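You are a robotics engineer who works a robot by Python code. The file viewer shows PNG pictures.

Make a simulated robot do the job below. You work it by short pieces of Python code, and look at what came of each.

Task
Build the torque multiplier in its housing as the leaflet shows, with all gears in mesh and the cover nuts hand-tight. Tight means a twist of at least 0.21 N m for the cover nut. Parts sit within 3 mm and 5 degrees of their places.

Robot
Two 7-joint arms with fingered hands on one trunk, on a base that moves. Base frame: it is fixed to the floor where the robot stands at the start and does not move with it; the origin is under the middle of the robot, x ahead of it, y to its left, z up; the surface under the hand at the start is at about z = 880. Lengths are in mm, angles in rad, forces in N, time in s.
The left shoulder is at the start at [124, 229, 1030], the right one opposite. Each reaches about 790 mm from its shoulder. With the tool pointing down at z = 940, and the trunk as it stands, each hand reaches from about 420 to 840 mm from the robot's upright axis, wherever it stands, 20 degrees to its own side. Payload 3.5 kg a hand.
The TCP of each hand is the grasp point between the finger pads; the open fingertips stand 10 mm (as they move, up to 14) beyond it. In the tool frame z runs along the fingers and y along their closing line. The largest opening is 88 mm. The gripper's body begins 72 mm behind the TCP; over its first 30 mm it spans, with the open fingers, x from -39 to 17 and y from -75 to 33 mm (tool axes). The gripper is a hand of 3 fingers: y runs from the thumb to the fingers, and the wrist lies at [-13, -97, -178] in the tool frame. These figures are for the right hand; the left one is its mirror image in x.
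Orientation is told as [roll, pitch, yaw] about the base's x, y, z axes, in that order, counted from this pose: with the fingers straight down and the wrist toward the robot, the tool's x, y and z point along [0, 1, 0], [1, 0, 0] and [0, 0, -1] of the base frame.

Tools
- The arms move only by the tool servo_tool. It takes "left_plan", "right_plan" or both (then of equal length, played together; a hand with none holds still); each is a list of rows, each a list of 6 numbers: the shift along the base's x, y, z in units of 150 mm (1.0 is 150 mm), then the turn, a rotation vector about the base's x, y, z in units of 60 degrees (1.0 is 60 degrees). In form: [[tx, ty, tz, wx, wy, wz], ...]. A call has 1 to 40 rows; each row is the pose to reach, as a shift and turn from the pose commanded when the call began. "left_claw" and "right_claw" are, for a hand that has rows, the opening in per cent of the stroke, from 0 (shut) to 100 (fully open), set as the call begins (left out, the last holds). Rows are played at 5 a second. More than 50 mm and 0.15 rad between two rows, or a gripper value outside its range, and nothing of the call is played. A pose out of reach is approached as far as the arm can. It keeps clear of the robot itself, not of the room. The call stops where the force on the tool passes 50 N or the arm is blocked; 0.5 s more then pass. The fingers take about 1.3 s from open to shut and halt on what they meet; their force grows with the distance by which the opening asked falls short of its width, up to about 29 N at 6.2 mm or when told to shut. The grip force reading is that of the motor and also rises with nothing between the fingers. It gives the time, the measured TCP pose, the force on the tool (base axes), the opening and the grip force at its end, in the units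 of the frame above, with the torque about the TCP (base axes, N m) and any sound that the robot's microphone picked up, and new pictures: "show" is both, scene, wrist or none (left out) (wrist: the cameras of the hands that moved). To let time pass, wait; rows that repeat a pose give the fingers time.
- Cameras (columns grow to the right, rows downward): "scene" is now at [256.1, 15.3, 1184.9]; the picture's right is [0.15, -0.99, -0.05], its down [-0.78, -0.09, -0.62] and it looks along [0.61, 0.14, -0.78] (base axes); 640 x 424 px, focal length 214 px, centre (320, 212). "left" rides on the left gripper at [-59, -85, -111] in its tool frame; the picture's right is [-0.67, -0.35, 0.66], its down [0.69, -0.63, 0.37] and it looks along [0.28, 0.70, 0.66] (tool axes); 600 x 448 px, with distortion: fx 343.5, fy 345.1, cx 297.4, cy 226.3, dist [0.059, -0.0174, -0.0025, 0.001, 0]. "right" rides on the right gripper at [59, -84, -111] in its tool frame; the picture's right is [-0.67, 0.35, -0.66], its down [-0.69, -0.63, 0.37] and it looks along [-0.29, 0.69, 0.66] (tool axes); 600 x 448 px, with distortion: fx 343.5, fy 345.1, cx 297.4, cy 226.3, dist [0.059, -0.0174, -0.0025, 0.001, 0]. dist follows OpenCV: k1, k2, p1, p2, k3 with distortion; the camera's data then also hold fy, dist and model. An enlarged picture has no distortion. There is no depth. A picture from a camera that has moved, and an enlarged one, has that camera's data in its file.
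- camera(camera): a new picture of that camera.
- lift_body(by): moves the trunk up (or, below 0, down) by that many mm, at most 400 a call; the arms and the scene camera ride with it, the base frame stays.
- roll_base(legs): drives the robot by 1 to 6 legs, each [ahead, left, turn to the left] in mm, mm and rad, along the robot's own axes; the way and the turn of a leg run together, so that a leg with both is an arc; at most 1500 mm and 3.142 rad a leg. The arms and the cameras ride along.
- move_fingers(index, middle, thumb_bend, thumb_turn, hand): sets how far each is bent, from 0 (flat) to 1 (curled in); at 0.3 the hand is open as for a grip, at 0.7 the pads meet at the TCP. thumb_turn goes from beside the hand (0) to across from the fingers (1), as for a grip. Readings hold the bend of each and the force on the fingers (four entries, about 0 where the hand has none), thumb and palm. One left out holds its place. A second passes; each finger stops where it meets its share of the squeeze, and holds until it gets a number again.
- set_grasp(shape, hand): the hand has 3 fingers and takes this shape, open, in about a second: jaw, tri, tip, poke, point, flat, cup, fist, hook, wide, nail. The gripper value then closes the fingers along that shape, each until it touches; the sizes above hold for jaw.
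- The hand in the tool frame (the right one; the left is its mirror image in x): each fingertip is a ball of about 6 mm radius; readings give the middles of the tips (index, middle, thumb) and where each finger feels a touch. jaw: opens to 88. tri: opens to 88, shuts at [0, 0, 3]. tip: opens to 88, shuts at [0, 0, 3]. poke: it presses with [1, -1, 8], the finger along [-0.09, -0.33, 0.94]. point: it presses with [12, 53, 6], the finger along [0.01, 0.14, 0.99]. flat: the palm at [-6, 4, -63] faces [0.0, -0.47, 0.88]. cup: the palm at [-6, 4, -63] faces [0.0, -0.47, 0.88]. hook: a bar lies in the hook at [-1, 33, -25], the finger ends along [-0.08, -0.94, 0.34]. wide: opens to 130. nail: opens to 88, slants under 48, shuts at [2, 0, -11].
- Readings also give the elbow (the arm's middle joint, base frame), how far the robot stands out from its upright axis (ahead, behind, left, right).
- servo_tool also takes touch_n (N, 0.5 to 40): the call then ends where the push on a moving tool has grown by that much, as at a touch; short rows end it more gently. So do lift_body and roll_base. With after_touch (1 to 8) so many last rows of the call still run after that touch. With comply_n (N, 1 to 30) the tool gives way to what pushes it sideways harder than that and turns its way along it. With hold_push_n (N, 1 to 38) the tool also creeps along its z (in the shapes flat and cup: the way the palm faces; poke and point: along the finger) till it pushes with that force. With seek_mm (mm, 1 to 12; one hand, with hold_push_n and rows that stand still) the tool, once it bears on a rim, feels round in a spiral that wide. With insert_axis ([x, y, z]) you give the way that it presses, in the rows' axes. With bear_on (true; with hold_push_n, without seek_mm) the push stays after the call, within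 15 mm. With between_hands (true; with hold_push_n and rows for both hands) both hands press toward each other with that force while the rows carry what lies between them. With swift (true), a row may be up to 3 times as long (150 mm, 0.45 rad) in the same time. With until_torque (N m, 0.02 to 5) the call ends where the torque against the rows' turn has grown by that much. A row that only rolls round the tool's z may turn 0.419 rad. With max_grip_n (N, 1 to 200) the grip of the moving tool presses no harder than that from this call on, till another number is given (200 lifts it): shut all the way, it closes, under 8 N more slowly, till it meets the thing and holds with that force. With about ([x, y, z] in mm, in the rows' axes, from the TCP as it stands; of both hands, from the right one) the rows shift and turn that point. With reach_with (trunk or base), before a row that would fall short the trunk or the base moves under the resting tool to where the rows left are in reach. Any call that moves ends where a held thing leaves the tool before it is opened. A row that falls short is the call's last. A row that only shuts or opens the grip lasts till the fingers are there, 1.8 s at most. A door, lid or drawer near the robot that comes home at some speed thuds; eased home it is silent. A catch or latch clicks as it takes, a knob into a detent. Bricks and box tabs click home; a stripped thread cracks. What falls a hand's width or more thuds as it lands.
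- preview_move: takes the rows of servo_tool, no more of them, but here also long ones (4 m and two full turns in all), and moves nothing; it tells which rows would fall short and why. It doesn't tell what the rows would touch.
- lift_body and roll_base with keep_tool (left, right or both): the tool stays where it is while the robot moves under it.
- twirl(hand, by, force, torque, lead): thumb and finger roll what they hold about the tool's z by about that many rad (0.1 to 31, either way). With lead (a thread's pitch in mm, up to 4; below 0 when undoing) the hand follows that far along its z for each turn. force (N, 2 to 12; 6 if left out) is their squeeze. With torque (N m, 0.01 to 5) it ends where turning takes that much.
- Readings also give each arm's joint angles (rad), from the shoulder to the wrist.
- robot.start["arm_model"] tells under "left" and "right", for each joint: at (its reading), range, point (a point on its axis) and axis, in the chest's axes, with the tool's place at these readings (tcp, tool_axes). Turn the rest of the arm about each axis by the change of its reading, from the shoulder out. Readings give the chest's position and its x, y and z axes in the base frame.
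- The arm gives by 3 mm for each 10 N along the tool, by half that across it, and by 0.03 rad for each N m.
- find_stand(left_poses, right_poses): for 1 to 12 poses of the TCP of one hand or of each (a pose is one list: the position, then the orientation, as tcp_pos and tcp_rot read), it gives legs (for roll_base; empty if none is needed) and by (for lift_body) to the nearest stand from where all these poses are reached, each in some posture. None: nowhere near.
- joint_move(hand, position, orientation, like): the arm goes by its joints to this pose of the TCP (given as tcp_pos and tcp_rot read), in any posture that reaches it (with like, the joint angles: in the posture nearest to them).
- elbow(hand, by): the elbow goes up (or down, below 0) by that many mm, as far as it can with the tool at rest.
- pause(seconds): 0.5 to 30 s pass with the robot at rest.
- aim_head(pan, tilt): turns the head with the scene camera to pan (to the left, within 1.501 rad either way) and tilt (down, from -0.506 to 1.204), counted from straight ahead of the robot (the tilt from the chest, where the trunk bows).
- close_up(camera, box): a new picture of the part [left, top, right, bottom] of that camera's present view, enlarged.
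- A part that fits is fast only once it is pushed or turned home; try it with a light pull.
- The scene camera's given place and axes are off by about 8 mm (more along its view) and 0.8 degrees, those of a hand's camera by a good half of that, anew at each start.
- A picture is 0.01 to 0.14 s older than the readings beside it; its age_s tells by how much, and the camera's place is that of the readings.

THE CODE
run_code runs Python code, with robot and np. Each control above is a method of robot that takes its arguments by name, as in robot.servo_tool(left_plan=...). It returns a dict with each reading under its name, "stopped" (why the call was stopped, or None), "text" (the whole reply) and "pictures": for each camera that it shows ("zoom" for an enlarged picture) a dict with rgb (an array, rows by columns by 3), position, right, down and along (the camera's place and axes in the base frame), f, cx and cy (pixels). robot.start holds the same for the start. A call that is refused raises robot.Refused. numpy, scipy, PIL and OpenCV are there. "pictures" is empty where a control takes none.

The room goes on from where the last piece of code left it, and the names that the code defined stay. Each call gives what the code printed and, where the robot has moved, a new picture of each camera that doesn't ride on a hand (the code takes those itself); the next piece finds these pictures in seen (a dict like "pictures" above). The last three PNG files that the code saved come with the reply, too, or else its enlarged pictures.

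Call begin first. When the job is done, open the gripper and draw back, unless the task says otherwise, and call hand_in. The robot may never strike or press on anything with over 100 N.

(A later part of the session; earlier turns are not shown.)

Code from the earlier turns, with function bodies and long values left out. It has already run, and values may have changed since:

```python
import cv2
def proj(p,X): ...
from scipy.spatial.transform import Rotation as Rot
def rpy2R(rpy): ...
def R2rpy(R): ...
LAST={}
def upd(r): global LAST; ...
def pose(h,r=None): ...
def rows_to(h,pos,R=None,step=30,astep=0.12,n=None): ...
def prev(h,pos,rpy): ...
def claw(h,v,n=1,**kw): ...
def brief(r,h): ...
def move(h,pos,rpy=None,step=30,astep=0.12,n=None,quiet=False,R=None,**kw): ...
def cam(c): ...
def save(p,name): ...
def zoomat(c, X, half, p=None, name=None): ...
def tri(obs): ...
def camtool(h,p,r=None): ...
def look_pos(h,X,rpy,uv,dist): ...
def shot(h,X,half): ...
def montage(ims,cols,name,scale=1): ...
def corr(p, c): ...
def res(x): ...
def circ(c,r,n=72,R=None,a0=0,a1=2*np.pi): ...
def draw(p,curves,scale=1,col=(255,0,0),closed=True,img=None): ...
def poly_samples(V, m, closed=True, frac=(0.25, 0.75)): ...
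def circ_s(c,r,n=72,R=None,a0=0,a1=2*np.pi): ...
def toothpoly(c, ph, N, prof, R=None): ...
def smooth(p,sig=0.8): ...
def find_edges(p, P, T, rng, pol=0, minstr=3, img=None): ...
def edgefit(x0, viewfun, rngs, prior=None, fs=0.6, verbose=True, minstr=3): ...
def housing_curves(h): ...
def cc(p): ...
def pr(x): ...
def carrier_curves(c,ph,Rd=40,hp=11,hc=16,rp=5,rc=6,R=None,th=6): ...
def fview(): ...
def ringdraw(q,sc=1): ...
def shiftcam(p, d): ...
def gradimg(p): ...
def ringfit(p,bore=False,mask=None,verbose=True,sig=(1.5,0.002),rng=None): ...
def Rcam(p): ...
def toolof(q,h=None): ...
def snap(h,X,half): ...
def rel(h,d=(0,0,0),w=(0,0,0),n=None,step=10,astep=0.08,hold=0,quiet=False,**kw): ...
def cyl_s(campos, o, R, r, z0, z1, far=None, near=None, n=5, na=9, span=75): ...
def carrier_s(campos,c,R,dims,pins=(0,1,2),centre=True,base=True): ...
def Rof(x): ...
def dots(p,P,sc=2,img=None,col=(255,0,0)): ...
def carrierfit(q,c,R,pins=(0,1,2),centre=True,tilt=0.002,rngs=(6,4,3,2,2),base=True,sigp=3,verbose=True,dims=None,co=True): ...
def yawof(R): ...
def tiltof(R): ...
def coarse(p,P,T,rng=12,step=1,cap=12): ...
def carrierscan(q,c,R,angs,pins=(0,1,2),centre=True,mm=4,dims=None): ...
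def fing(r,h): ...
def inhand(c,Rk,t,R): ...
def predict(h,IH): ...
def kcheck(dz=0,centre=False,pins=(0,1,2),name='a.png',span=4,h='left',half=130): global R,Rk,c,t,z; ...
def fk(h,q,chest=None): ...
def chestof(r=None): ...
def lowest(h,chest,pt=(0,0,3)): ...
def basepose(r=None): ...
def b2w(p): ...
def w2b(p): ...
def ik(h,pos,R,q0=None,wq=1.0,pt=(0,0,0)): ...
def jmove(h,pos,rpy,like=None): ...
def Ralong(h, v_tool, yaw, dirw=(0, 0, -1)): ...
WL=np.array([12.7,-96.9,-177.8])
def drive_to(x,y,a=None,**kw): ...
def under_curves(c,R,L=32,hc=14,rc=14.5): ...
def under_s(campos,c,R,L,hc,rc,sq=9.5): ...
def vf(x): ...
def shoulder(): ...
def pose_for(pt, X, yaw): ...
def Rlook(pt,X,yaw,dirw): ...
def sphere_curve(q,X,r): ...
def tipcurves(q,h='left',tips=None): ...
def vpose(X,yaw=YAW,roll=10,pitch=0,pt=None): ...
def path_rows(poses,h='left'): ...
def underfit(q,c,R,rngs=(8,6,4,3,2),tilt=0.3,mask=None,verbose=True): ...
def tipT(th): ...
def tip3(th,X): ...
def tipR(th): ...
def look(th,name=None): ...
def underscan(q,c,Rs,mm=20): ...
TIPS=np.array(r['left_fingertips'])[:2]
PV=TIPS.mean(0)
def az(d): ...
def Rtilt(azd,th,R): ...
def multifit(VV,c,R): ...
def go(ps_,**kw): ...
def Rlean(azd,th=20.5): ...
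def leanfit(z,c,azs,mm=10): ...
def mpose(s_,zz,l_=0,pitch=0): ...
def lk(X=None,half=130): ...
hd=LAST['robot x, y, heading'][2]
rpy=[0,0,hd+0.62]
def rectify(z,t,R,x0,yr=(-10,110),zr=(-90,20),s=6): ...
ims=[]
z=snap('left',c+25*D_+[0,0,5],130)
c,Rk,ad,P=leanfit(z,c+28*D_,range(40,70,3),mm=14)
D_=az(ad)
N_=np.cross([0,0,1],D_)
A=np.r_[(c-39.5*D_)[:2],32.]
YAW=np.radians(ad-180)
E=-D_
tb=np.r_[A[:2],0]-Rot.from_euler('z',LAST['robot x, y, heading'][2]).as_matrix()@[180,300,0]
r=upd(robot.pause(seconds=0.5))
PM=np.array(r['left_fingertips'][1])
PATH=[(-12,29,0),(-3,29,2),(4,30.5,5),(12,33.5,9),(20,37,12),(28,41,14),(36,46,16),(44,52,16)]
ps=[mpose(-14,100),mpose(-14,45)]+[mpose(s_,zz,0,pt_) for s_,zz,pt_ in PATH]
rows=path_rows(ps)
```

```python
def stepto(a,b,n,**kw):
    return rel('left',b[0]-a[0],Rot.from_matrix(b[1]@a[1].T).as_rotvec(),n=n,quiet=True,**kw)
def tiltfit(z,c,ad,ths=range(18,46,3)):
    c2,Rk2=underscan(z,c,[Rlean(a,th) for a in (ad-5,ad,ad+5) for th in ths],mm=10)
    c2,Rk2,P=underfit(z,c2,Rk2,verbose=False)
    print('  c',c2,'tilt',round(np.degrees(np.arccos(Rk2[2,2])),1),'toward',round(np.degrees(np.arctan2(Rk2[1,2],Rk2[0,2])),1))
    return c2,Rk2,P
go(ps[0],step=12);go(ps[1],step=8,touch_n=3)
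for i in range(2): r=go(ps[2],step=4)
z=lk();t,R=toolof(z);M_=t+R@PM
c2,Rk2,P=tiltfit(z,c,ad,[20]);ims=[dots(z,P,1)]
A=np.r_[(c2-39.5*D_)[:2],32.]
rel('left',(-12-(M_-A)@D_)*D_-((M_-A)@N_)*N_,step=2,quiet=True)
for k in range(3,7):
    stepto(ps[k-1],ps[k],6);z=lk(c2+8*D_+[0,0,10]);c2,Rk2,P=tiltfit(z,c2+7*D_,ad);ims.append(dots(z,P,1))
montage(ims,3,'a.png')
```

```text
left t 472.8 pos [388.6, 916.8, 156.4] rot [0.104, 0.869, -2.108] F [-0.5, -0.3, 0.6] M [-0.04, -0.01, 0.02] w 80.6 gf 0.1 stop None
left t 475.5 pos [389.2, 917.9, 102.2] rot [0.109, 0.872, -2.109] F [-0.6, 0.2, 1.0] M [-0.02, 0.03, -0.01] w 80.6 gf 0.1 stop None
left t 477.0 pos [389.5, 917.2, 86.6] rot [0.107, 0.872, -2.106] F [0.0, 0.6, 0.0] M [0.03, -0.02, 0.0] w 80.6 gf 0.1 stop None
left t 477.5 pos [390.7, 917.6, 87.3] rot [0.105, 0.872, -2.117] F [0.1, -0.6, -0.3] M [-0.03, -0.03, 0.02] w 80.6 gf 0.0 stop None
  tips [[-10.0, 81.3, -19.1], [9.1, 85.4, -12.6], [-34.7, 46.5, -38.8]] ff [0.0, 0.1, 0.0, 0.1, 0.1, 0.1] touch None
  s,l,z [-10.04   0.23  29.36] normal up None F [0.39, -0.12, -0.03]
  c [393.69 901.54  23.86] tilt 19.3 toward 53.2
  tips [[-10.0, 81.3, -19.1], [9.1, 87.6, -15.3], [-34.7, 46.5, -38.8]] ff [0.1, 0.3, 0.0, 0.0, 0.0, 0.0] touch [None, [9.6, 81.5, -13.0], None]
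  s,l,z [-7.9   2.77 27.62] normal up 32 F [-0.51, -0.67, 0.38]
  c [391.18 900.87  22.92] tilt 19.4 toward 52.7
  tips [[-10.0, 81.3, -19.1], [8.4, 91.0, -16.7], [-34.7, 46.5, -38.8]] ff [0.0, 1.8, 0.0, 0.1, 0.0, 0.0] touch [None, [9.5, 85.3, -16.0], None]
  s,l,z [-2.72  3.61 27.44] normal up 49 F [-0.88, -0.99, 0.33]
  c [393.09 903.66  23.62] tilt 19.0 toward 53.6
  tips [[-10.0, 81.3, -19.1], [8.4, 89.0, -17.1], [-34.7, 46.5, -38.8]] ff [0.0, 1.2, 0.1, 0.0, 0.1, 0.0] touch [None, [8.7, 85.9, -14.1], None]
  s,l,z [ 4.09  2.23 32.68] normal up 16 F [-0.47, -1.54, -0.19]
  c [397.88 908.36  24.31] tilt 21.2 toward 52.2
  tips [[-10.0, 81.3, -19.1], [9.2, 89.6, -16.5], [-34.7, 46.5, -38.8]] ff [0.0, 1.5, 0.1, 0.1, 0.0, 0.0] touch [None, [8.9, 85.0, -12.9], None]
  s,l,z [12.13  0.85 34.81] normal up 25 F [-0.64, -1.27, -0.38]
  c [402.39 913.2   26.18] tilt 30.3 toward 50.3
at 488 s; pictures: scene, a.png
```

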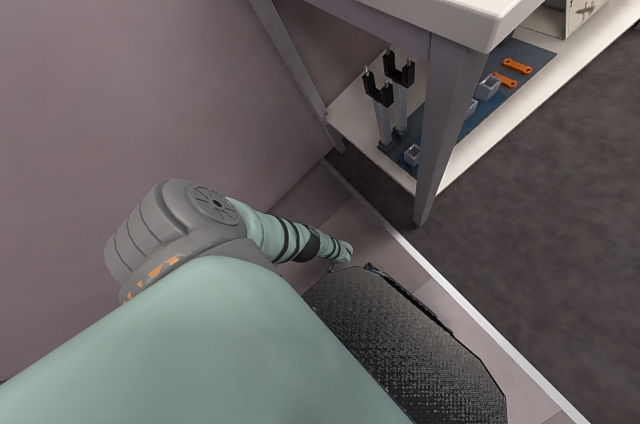

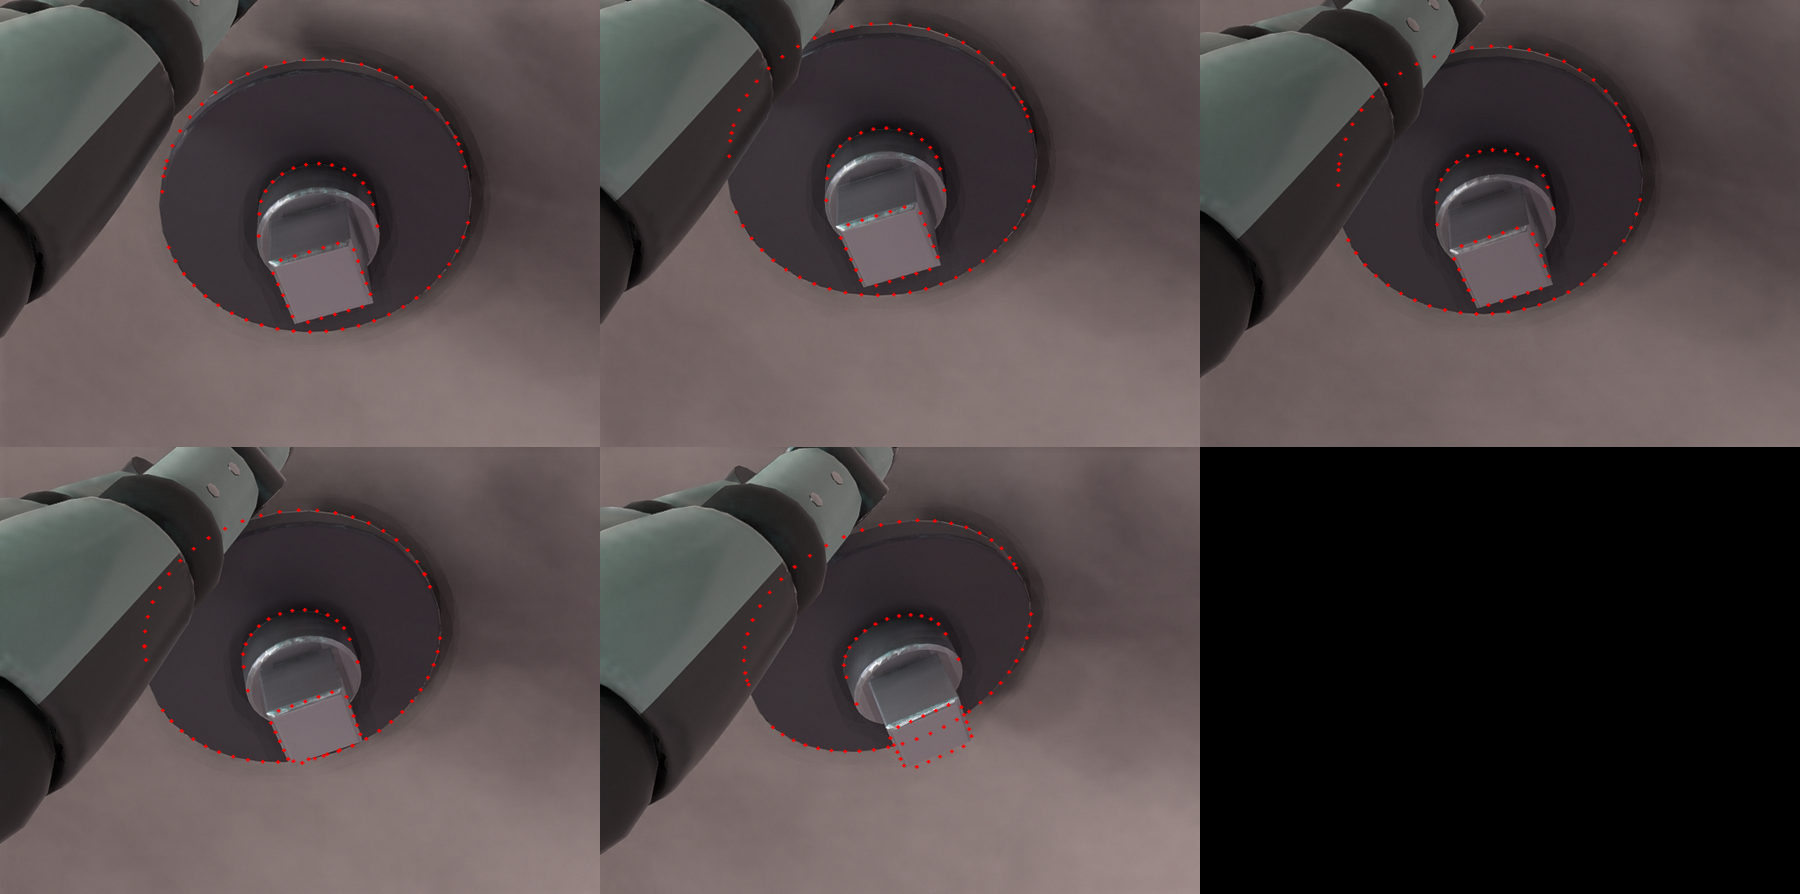

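```python
ims=[];cur=ps[6]
th_=30
for s_,zz,pt_ in [(26,40,14),(32,43.5,16),(38,47,18)]:
    nx=mpose(s_,zz,0,pt_);stepto(cur,nx,6);cur=nx
    z=lk(c2+6*D_+[0,0,10]);c2,Rk2,P=tiltfit(z,c2+5*D_,ad-3,range(19,52,3));ims.append(dots(z,P,1))
montage(ims,3,'a.png')
```

```text
tips [[-10.0, 81.3, -19.1], [8.7, 89.0, -17.5], [-34.7, 46.5, -38.8]] ff [0.0, 1.5, 0.1, 0.1, 0.0, 0.0] touch [None, [8.9, 85.2, -13.7], None]
  s,l,z [20.06  2.95 39.18] normal up 22 F [-0.52, -1.15, -1.22]
  c [407.21 919.69  25.01] tilt 30.9 toward 51.0
  tips [[-10.0, 81.3, -19.1], [8.7, 89.0, -17.5], [-34.7, 46.5, -38.8]] ff [0.0, 1.3, 0.0, 0.1, 0.1, 0.0] touch [None, [8.7, 85.4, -13.1], None]
  s,l,z [26.57  2.86 43.52] normal up 18 F [-0.76, -0.74, -1.12]
  c [411.13 924.8   26.58] tilt 33.4 toward 55.5
  tips [[-10.0, 81.3, -19.1], [8.9, 89.5, -16.8], [-34.7, 46.5, -38.8]] ff [0.0, 1.4, 0.0, 0.1, 0.1, 0.0] touch [None, [9.0, 87.6, -12.9], None]
  s,l,z [32.    1.87 43.5 ] normal up 7 F [-0.94, -1.05, -0.93]
  c [414.82 928.29  24.64] tilt 32.9 toward 54.3
at 494 s; pictures: scene, a.png
```

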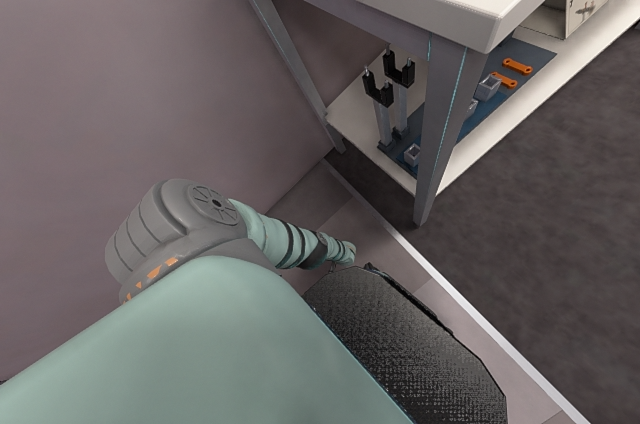

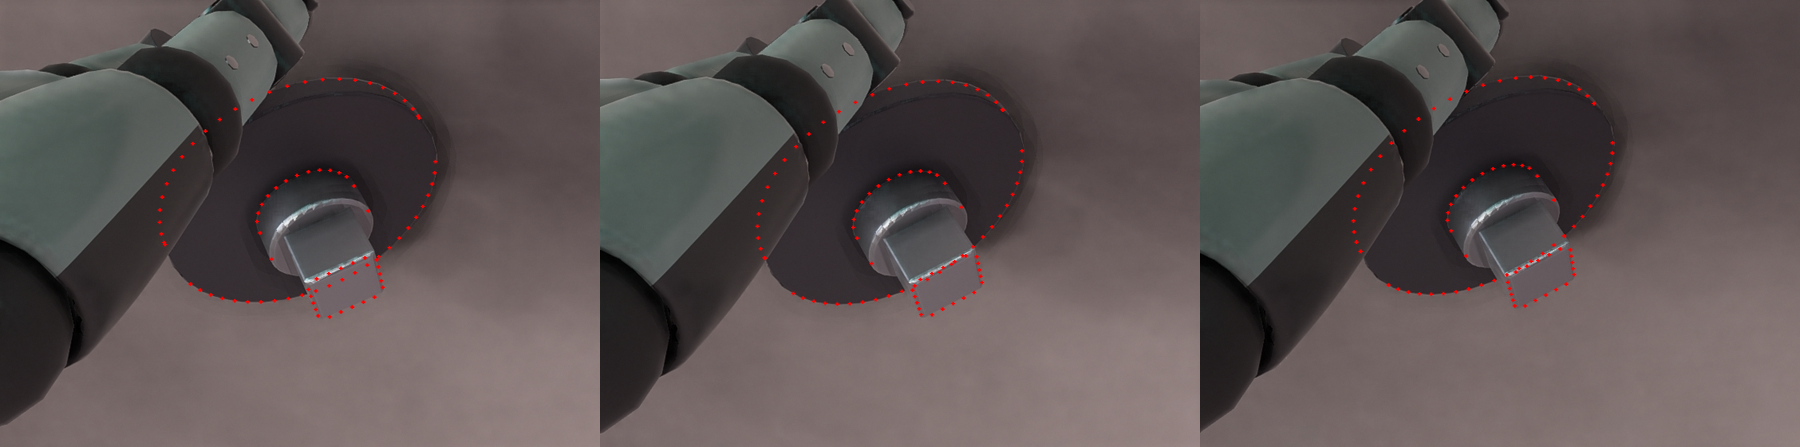

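```python
nx=mpose(38+44,47+19,0,19.5)
print(nx[0]-cur[0],np.linalg.norm(nx[0]-cur[0]),robot.preview_move(left_plan=[list(np.r_[(nx[0]-cur[0])/150,Rot.from_matrix(nx[1]@cur[1].T).as_rotvec()/(np.pi/3)])])['text'])
r=stepto(cur,nx,1,swift=True);cur=nx;brief(r,'left')
z=lk(c2+35*D_+[0,0,10],150)
s_=zoomat('scene',c2+35*D_,54)
montage([z,s_],2,'a.png',1.4)
```

```text
[22.19 30.2  21.96] 43.43689204959882 every row is in reach
left fingertips at the last pose, as now bent (base frame): [[399.0, 943.0, 71.0], [415.0, 932.0, 63.0], [372.0, 951.0, 107.0]]
left t 494.7 pos [426.3, 971.0, 147.8] rot [0.289, 1.324, -1.954] F [-0.3, 0.0, 0.2] M [0.04, 0.0, 0.0] w 80.6 gf 0.1 stop None
  tips [[-10.0, 81.3, -19.1], [9.3, 87.8, -15.1], [-34.7, 46.5, -38.8]] ff [0.0, 0.1, 0.0, 0.0, 0.1, 0.0] touch None
  s,l,z [80.7   1.4  65.46] normal up None F [0.19, -0.46, -0.03]
at 495 s; pictures: scene, a.png
```

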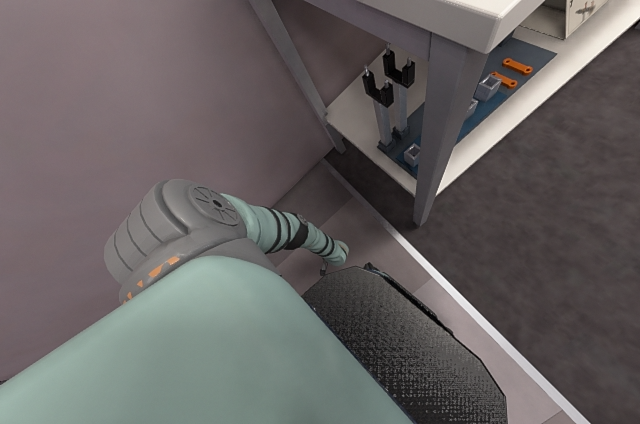

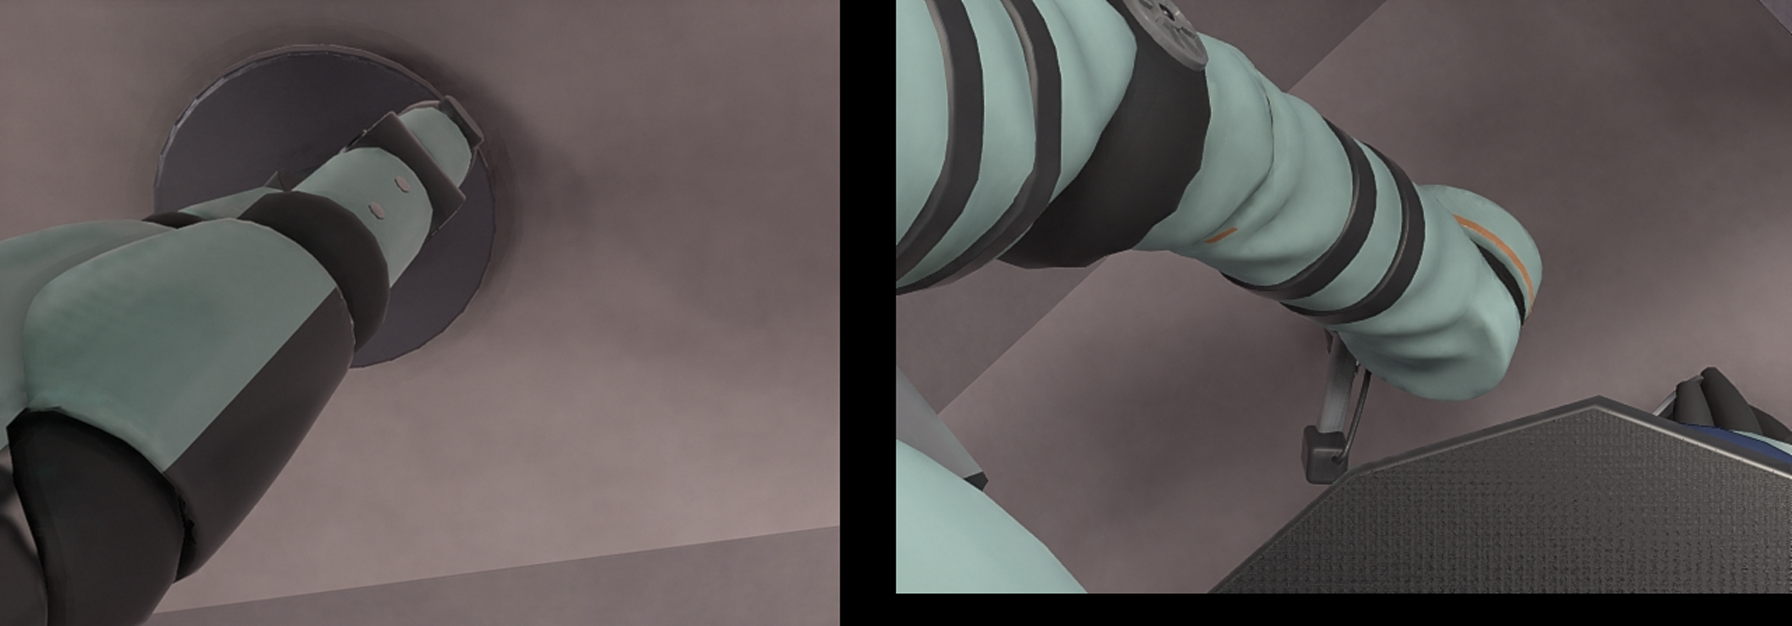

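```python
upd(robot.set_grasp(shape='jaw',hand='left'))
r=upd(robot.move_fingers(index=0.0,middle=0.03,thumb_bend=0.3,hand='left'))
pos,R=vpose(np.r_[c2[:2],110]-25*D_,YAW,roll=0,pt=PM);move('left',pos,R=R,step=10)
upd(robot.pause(seconds=0.5))
z=snap('left',c2+15*D_,130)
c,Rk=underscan(z,np.r_[(c2+10*D_)[:2],23.8],[Rlean(a,th) for a in range(35,72,4) for th in (0,20)],mm=18)
c,Rk,P=underfit(z,c,Rk);print(c,yawof(Rk),tiltof(Rk))
save(dots(z,P),'a.png')
```

```text
left t 498.8 pos [424.0, 964.6, 171.6] rot [0.119, 0.955, -2.1] F [-0.8, 0.5, 0.4] M [0.01, -0.01, 0.02] w 118.2 gf 0.0 stop None
n 88 median px 0.48 inl 0.74
[421.48 934.4   20.81] 110.13872560043882 [-0.5  0.7]
at 499 s; pictures: scene, a.png
```

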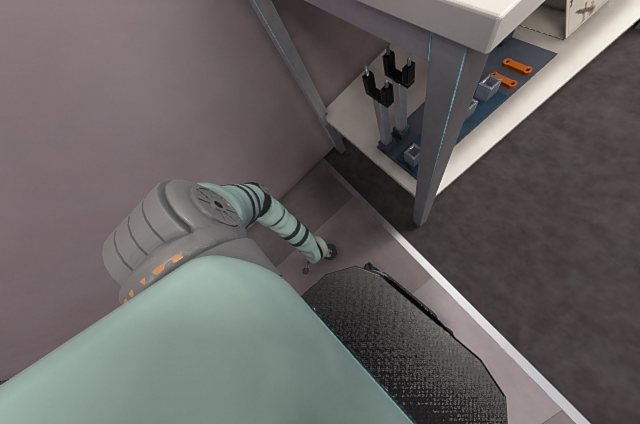

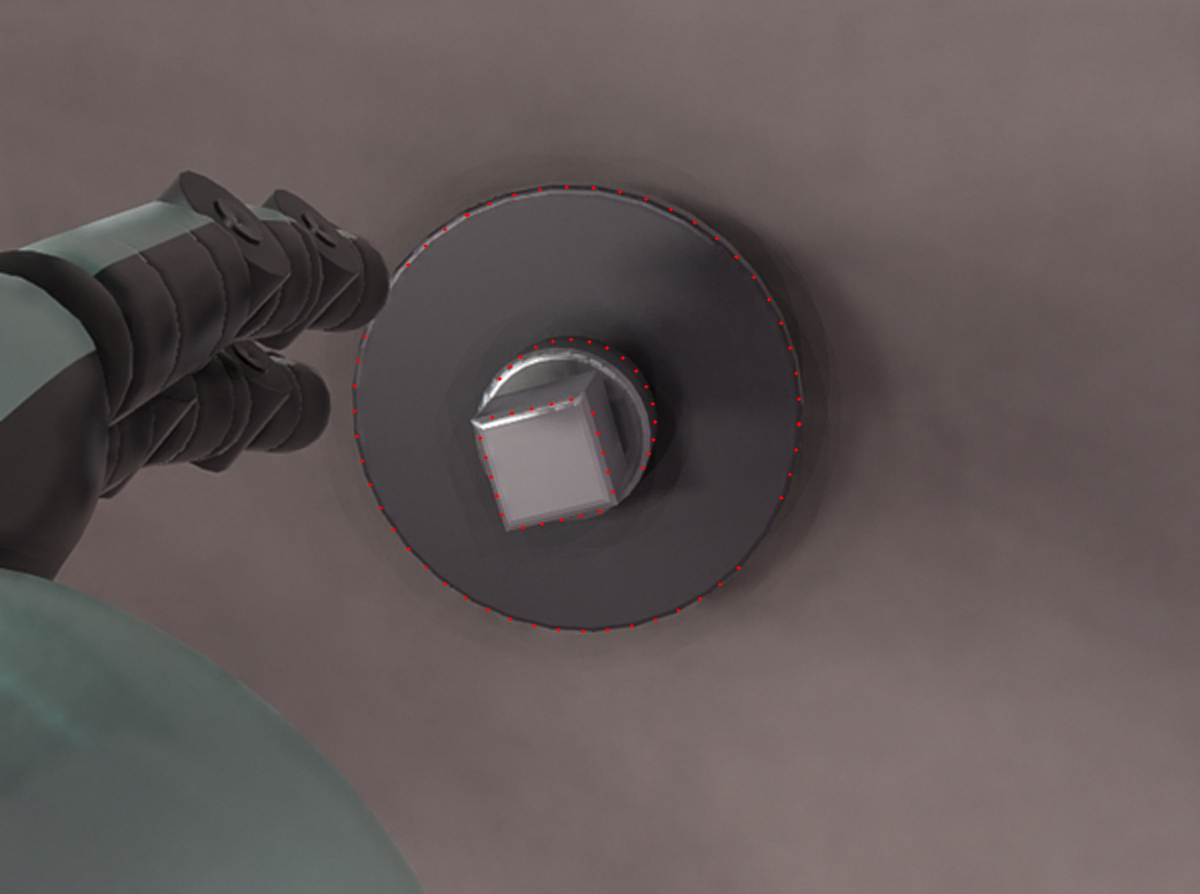

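```python
cu=np.r_[c[:2],23.2];Ru=Rof([0,0,np.radians(yawof(Rk))])
rel('left',[0,0,30])
for sh in ['cup','flat','hook']:
    upd(robot.set_grasp(shape=sh,hand='left'))
    for v in [100,90,80,70,60,50,40]:
        claw('left',v,3);r=upd(robot.pause(seconds=0.5));T=np.array(r['left_fingertips']);print(sh,v,T.tolist(),np.linalg.norm(T-WL,axis=1),r['left_bend'][:2])
```

```text
left t 500.2 pos [424.1, 964.0, 201.0] rot [0.119, 0.956, -2.1] F [0.4, 0.8, 0.2] M [-0.02, -0.01, 0.0] w 118.2 gf 0.1 stop None
cup 100 [[-16.1, 82.1, -22.1], [7.5, 92.0, -20.2], [-45.1, 33.7, -28.7]] [238.98 246.07 206.47] [0.0, 0.0]
cup 90 [[-14.7, 78.9, -20.8], [8.0, 90.3, -16.8], [-45.1, 33.7, -28.7]] [237.29 246.96 206.47] [0.0, 0.0]
cup 80 [[-15.0, 79.1, -19.5], [8.2, 87.1, -13.3], [-45.1, 33.7, -28.7]] [238.33 246.85 206.47] [0.01, 0.02]
cup 70 [[-15.2, 75.6, -16.0], [7.9, 85.1, -11.7], [-45.1, 33.7, -28.7]] [238.15 246.45 206.47] [0.05, 0.04]
cup 60 [[-13.7, 70.9, -10.4], [8.3, 80.5, -9.4], [-45.1, 33.7, -28.7]] [238.49 244.64 206.47] [0.09, 0.07]
cup 50 [[-14.6, 68.7, -8.7], [8.2, 79.8, -5.7], [-45.1, 33.7, -28.7]] [238.25 246.7  206.47] [0.11, 0.08]
cup 40 [[-14.4, 68.2, -8.8], [8.0, 76.5, -4.0], [-45.1, 33.7, -28.7]] [237.81 245.55 206.47] [0.14, 0.11]
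flat 100 [[-9.3, 81.1, -20.2], [8.8, 89.0, -16.2], [-34.3, 47.9, -39.8]] [238.76 246.35 205.48] [0.0, 0.0]
flat 90 [[-9.3, 81.1, -20.2], [8.8, 89.0, -16.2], [-34.3, 47.9, -39.8]] [238.76 246.35 205.48] [0.0, 0.0]
flat 80 [[-9.3, 81.1, -20.2], [8.8, 89.0, -16.2], [-34.3, 47.9, -39.8]] [238.76 246.35 205.48] [0.0, 0.0]
flat 70 [[-9.3, 81.1, -20.2], [8.8, 89.0, -16.2], [-34.3, 47.9, -39.8]] [238.76 246.35 205.48] [0.0, 0.0]
flat 60 [[-9.3, 81.1, -20.2], [8.8, 89.0, -16.2], [-34.3, 47.9, -39.8]] [238.76 246.35 205.48] [0.0, 0.0]
flat 50 [[-9.3, 81.1, -20.2], [8.8, 89.0, -16.2], [-34.3, 47.9, -39.8]] [238.76 246.35 205.48] [0.0, 0.0]
flat 40 [[-9.3, 81.1, -20.2], [8.8, 89.0, -16.2], [-34.3, 47.9, -39.8]] [238.76 246.35 205.48] [0.0, 0.0]
hook 100 [[-6.7, 27.6, -13.8], [9.2, 31.2, -9.0], [-42.0, 41.0, -34.4]] [206.82 211.93 206.33] [0.6, 0.53]
hook 90 [[-6.9, 22.8, -16.3], [9.7, 25.4, -11.1], [-40.7, 40.0, -34.7]] [201.98 206.77 205.11] [0.68, 0.6]
hook 80 [[-5.8, 18.6, -19.7], [8.8, 20.6, -14.2], [-41.9, 40.9, -34.6]] [196.67 201.46 206.1 ] [0.73, 0.68]
hook 70 [[-6.7, 14.3, -20.6], [9.8, 17.6, -16.7], [-41.6, 39.9, -34.5]] [193.53 197.67 205.42] [0.75, 0.73]
hook 60 [[-6.2, 12.6, -26.3], [9.3, 12.8, -19.9], [-40.6, 39.1, -35.6]] [187.88 192.3  203.86] [0.78, 0.76]
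hook 50 [[-6.4, 10.5, -28.7], [8.9, 10.6, -22.7], [-40.5, 39.8, -35.7]] [184.74 188.75 204.23] [0.81, 0.79]
hook 40 [[-7.3, 6.9, -32.1], [9.4, 7.8, -28.2], [-40.4, 41.0, -34.9]] [180.01 182.63 205.56] [0.84, 0.82]
at 563 s; pictures: scene
```

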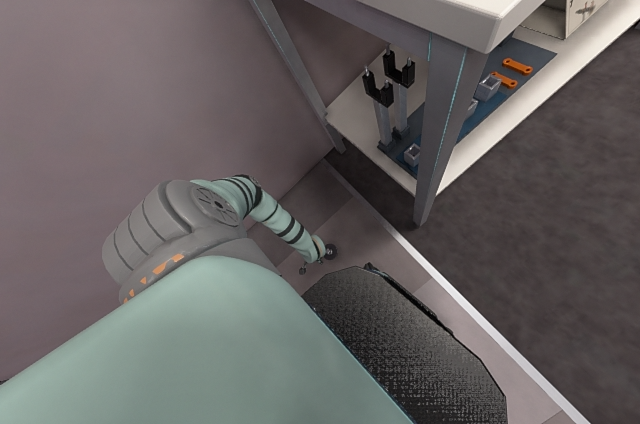

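```python
upd(robot.set_grasp(shape='cup',hand='left'))
for v in [30,20,10,0]:
    claw('left',v,3);r=upd(robot.pause(seconds=0.5));T=np.array(r['left_fingertips']);print(v,T.tolist(),np.linalg.norm(T-WL,axis=1),r['left_bend'][:2],r['left_gripper_force'])
def restand(X,relxy,hd=None):
    hd_=LAST['robot x, y, heading'][2] if hd is None else hd
    tb=np.r_[X[:2],0]-Rot.from_euler('z',hd_).as_matrix()@[*relxy,0]
    drive_to(tb[0],tb[1],hd);print('rel',w2b(X))
def dolean(cu,yawk):
    # yawk: azimuth of the pin that is aligned with a face; the pin 120 deg on ends up high
    global TIPS,PV
    upd(robot.set_grasp(shape='jaw',hand='left'))
    upd(robot.move_fingers(index=0.13,middle=0.15,thumb_bend=0.3,hand='left'));r=upd(robot.pause(seconds=0.7))
    TIPS=np.array(r['left_fingertips'])[:2];PV=TIPS.mean(0)
    yw=np.radians(yawk+132);e=az(yawk+132);V0=np.r_[cu[:2],47]+14.5*az(yawk+135)
    ps=[vpose(V0+8*e+[0,0,35],yw,roll=0),vpose(V0+8*e,yw,roll=0),vpose(V0,yw,roll=0),vpose(V0+18*az(yawk-60)+[0,0,2.5],yw,roll=0)]
    t=robot.preview_move(left_plan=path_rows(ps))['text'].split('\n')[0];print(t);assert t.startswith('every')
    go(ps[0],step=12,quiet=True);go(ps[1],step=7,touch_n=3,quiet=True);go(ps[2],step=3,quiet=True);go(ps[3],step=2.5,quiet=True)
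    rel('left',6*e+[0,0,8],step=4,quiet=True);rel('left',[0,0,35],quiet=True)
    go(vpose(np.r_[cu[:2],100]+25*e,yw,roll=0),step=10,quiet=True);upd(robot.pause(seconds=0.5))
    z=snap('left',cu+[0,0,10],120)
    c,Rk,ad,P=leanfit(z,cu+9*az(yawk-60),range(int(yawk)-76,int(yawk)-44,3));print(c,ad)
    save(dots(z,P),'a.png');return c,Rk,ad
restand(cu,(165,325))
c,Rk,ad=dolean(cu,110.1)
```

```text
30 [[-13.6, 62.8, -5.6], [8.3, 71.0, -1.0], [-44.6, 34.1, -28.7]] [236.32 243.86 206.58] [0.2, 0.15] 0.1
20 [[-13.4, 57.4, -4.1], [7.9, 64.4, 2.4], [-44.6, 34.1, -28.7]] [233.8  241.89 206.58] [0.25, 0.2] 0.1
10 [[-11.9, 51.6, -0.8], [7.9, 58.0, 4.5], [-44.6, 34.1, -28.7]] [232.35 239.27 206.58] [0.3, 0.24] 0.0
0 [[-5.9, 9.0, -3.6], [7.8, 8.7, 0.8], [-44.6, 34.1, -28.7]] [204.71 207.54 206.58] [0.72, 0.69] 12.3
base [56.9, 988.2, -1.252] None
rel [165.35 329.35  23.2 ]
every row is in reach
n 85 median px 0.40 inl 0.72
[423.13 940.03  24.01] 51.10219830286887
at 587 s; pictures: scene, a.png
```

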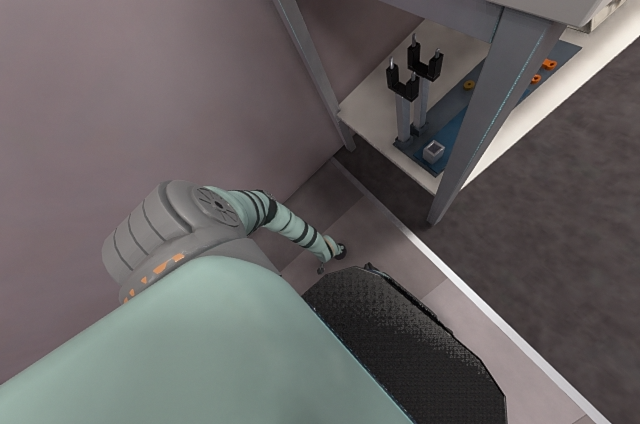

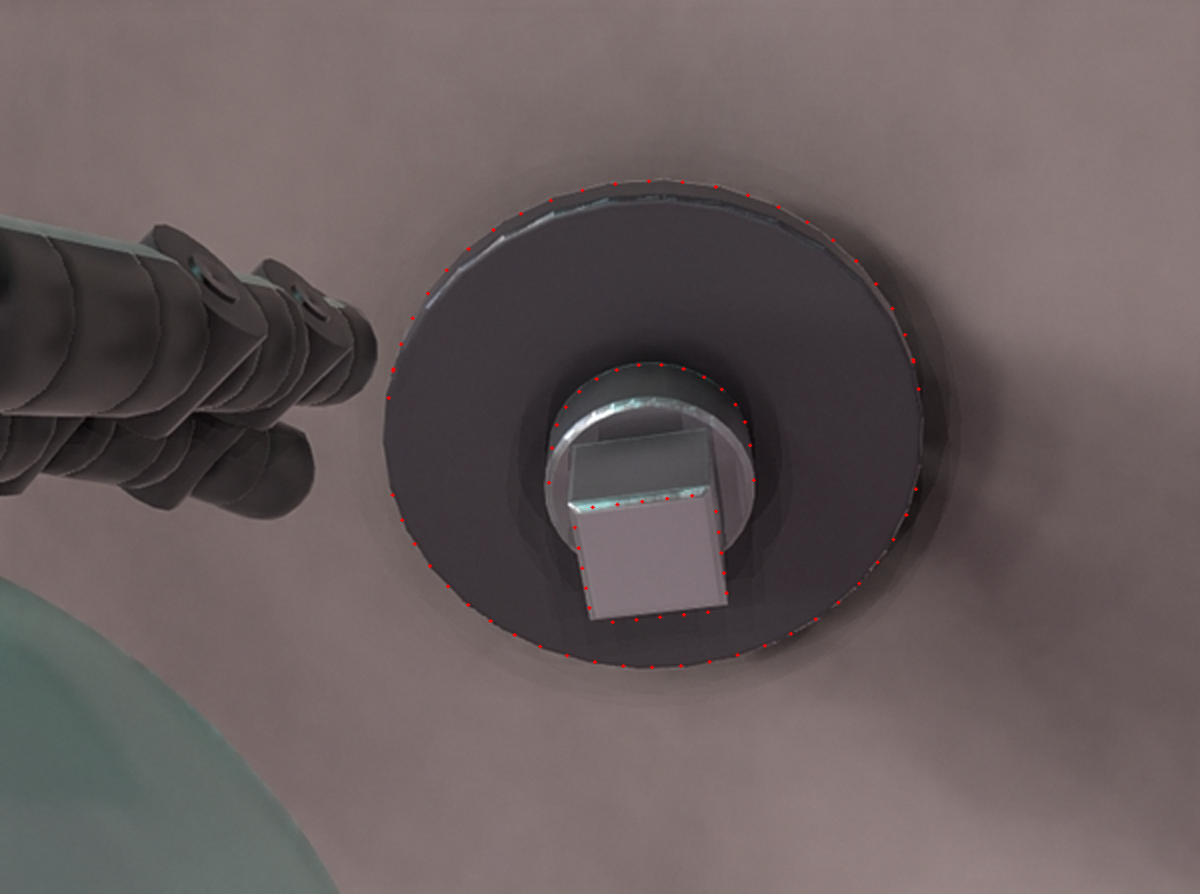

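```python
def seat(clawv=35):
    global D_,N_,A,YAW,E,PM,cur,c2,Rk2
    D_=az(ad);N_=np.cross([0,0,1],D_);A=np.r_[(c-39.5*D_)[:2],32.];YAW=np.radians(ad-180);E=-D_
    print('rel',w2b(A))
    upd(robot.set_grasp(shape='cup',hand='left'));claw('left',clawv,3)
    r=upd(robot.pause(seconds=0.7));PM=np.array(r['left_fingertips'][1]);print(r['left_fingertips'])
    go(mpose(-15,100),step=12,quiet=True);go(mpose(-15,45),step=8,touch_n=3,quiet=True)
    for i in range(2): r=go(mpose(-13,29),step=4,quiet=True)
    z=lk();t,R=toolof(z);M_=t+R@PM
    c2,Rk2,P=tiltfit(z,c,ad,[20])
    A=np.r_[(c2-39.5*D_)[:2],32.]
    rel('left',(-12-(M_-A)@D_)*D_-((M_-A)@N_)*N_,step=2,quiet=True)
    cur=mpose(-12,29.5);return dots(z,P,1)
def adv(s_,zz,pt_,n=6):
    global cur
    nx=mpose(s_,zz,0,pt_);stepto(cur,nx,n);cur=nx
def obs(ds=5,ths=range(19,52,3)):
    global c2,Rk2
    z=lk(c2+ds*D_+[0,0,10]);c2,Rk2,P=tiltfit(z,c2+ds*D_,np.degrees(np.arctan2(Rk2[1,2],Rk2[0,2])),ths);return dots(z,P,1)
ims=[seat()]
adv(-3,30,0);ims.append(obs(2))
adv(5,31,2);ims.append(obs())
adv(12,32.5,3.5);ims.append(obs())
montage(ims,2,'a.png')
```

```text
rel [181.88 299.62  32.  ]
[[-13.8, 65.8, -7.3], [8.0, 72.3, -1.4], [-43.8, 33.9, -30.0]]
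  tips [[-13.8, 65.8, -7.3], [7.8, 72.5, -2.8], [-43.8, 33.9, -30.0]] ff [0.0, 0.0, 0.0, 0.0, 0.1, 0.0] touch None
  s,l,z [-13.27   2.23  30.99] normal up None F [-0.06, 0.33, -0.12]
  c [423.35 941.51  25.01] tilt 19.0 toward 53.8
  tips [[-13.8, 65.8, -7.3], [7.8, 72.5, -2.8], [-43.8, 33.9, -30.0]] ff [0.1, 0.1, 0.1, 0.0, 0.1, 0.1] touch None
  s,l,z [-4.31 -0.61 29.6 ] normal up None F [-0.22, -0.11, 0.15]
  c [424.36 940.8   23.53] tilt 18.9 toward 53.6
  tips [[-13.8, 65.8, -7.3], [8.0, 73.1, -1.4], [-43.8, 33.9, -30.0]] ff [0.0, 1.5, 0.0, 0.1, 0.0, 0.0] touch [None, [7.8, 69.8, 1.1], None]
  s,l,z [ 3.26 -1.01 29.81] normal up 11 F [-0.74, -1.02, 0.22]
  c [426.83 944.72  25.43] tilt 23.4 toward 54.6
  tips [[-13.8, 65.8, -7.3], [8.0, 73.1, -1.4], [-43.8, 33.9, -30.0]] ff [0.0, 1.4, 0.0, 0.0, 0.0, 0.0] touch [None, [8.2, 70.7, 2.0], None]
  s,l,z [10.22  0.74 29.64] normal up -4 F [-0.76, -1.03, -0.18]
  c [430.41 950.48  24.05] tilt 25.0 toward 54.0
at 603 s; pictures: scene, a.png
```

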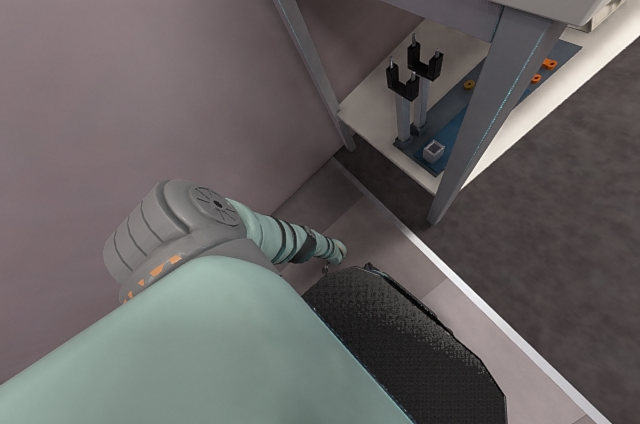

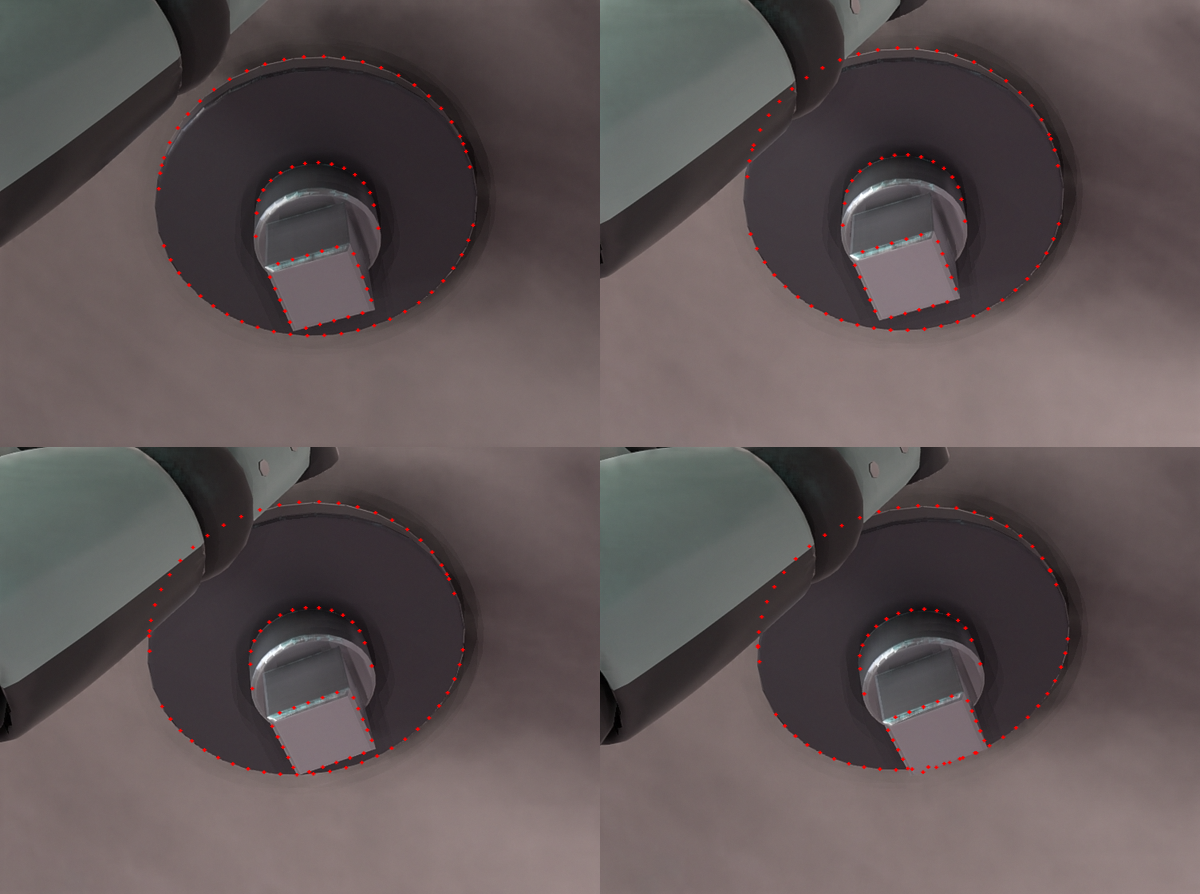

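```python
ims=[]
r=claw('left',28,3,max_grip_n=6);ims.append(obs(3))
r=claw('left',21,3);ims.append(obs(3))
adv(18,34.5,4);ims.append(obs())
adv(24,37.5,5);ims.append(obs())
montage(ims,2,'a.png')
```

```text
tips [[-13.4, 62.0, -6.4], [7.6, 70.1, -0.9], [-44.4, 33.6, -30.2]] ff [0.0, 1.0, 0.0, 0.0, 0.0, 0.1] touch [None, [9.6, 67.9, 3.3], None]
  s,l,z [12.77  1.41 31.57] normal up -10 F [-0.8, -0.72, 0.16]
  c [431.96 953.19  25.42] tilt 26.5 toward 52.5
  tips [[-13.2, 59.1, -3.7], [7.7, 65.1, 2.2], [-44.5, 34.3, -28.8]] ff [0.1, 2.3, 0.0, 0.0, 0.0, 0.0] touch [None, [9.5, 64.3, 5.8], None]
  s,l,z [17.53  1.41 33.41] normal up -25 F [-1.41, -1.94, 0.67]
  c [434.59 955.91  25.46] tilt 29.8 toward 53.2
  tips [[-13.2, 59.1, -3.7], [8.0, 65.3, 2.3], [-44.5, 34.3, -28.8]] ff [0.0, 1.3, 0.1, 0.0, 0.0, 0.0] touch [None, [8.3, 61.1, 5.0], None]
  s,l,z [24.09 -0.19 36.76] normal up 19 F [-0.66, -1.72, 0.2]
  c [439.81 959.97  27.27] tilt 30.4 toward 55.4
  tips [[-13.2, 59.1, -3.7], [8.0, 65.3, 2.3], [-44.5, 34.3, -28.8]] ff [0.0, 2.1, 0.0, 0.0, 0.1, 0.1] touch [None, [7.5, 61.8, 4.2], None]
  s,l,z [30.33 -0.85 39.06] normal up 24 F [-0.66, -0.87, -0.62]
  c [445.05 963.05  25.91] tilt 33.1 toward 50.6
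at 611 s; pictures: scene, a.png
```

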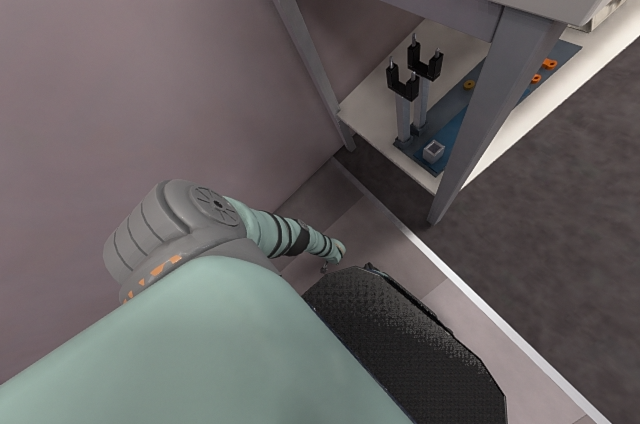

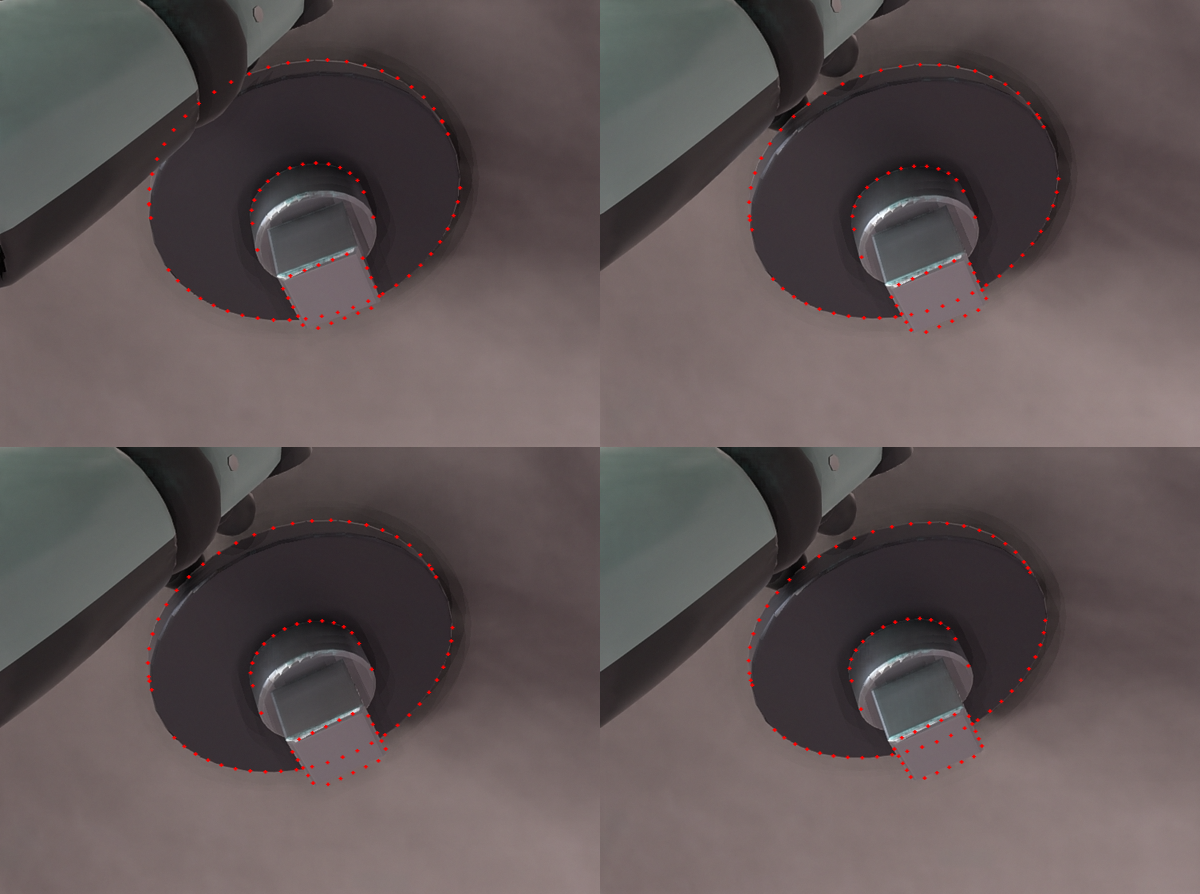

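```python
ims=[]
for s_,zz,pt_ in [(30,40.5,6.5),(36,43.5,8),(42,46.5,9.5),(48,49.5,11)]:
    adv(s_,zz,pt_);ims.append(obs(5,range(25,55,3)))
montage(ims,2,'a.png')
```

```text
tips [[-13.2, 59.1, -3.7], [8.1, 65.1, 1.3], [-44.5, 34.3, -28.8]] ff [0.0, 1.4, 0.0, 0.1, 0.0, 0.1] touch [None, [8.9, 59.5, 3.3], None]
  s,l,z [35.9  -0.58 42.83] normal up 36 F [-0.67, -0.3, -1.19]
  c [448.82 967.74  26.48] tilt 35.4 toward 47.9
  tips [[-13.2, 59.1, -3.7], [7.4, 63.0, 3.1], [-44.5, 34.3, -28.8]] ff [0.1, 0.0, 0.1, 0.1, 0.1, 0.1] touch None
  s,l,z [43.86  0.04 47.13] normal up None F [-0.84, -0.2, -0.16]
  c [447.4  968.72  24.75] tilt 53.6 toward 43.4
  tips [[-13.2, 59.1, -3.7], [8.3, 64.8, 2.4], [-44.5, 34.3, -28.8]] ff [0.0, 0.0, 0.0, 0.0, 0.0, 0.1] touch None
  s,l,z [47.94 -2.73 49.57] normal up None F [0.21, 0.19, -0.07]
  c [445.95 966.75  24.64] tilt 43.0 toward 51.5
  tips [[-13.2, 59.1, -3.7], [8.3, 64.8, 2.4], [-44.5, 34.3, -28.8]] ff [0.0, 0.0, 0.1, 0.0, 0.0, 0.0] touch None
  s,l,z [53.82 -1.3  52.19] normal up None F [-0.02, 0.07, 0.18]
  c [447.67 969.13  24.21] tilt 47.0 toward 47.4
at 619 s; pictures: scene, a.png
```

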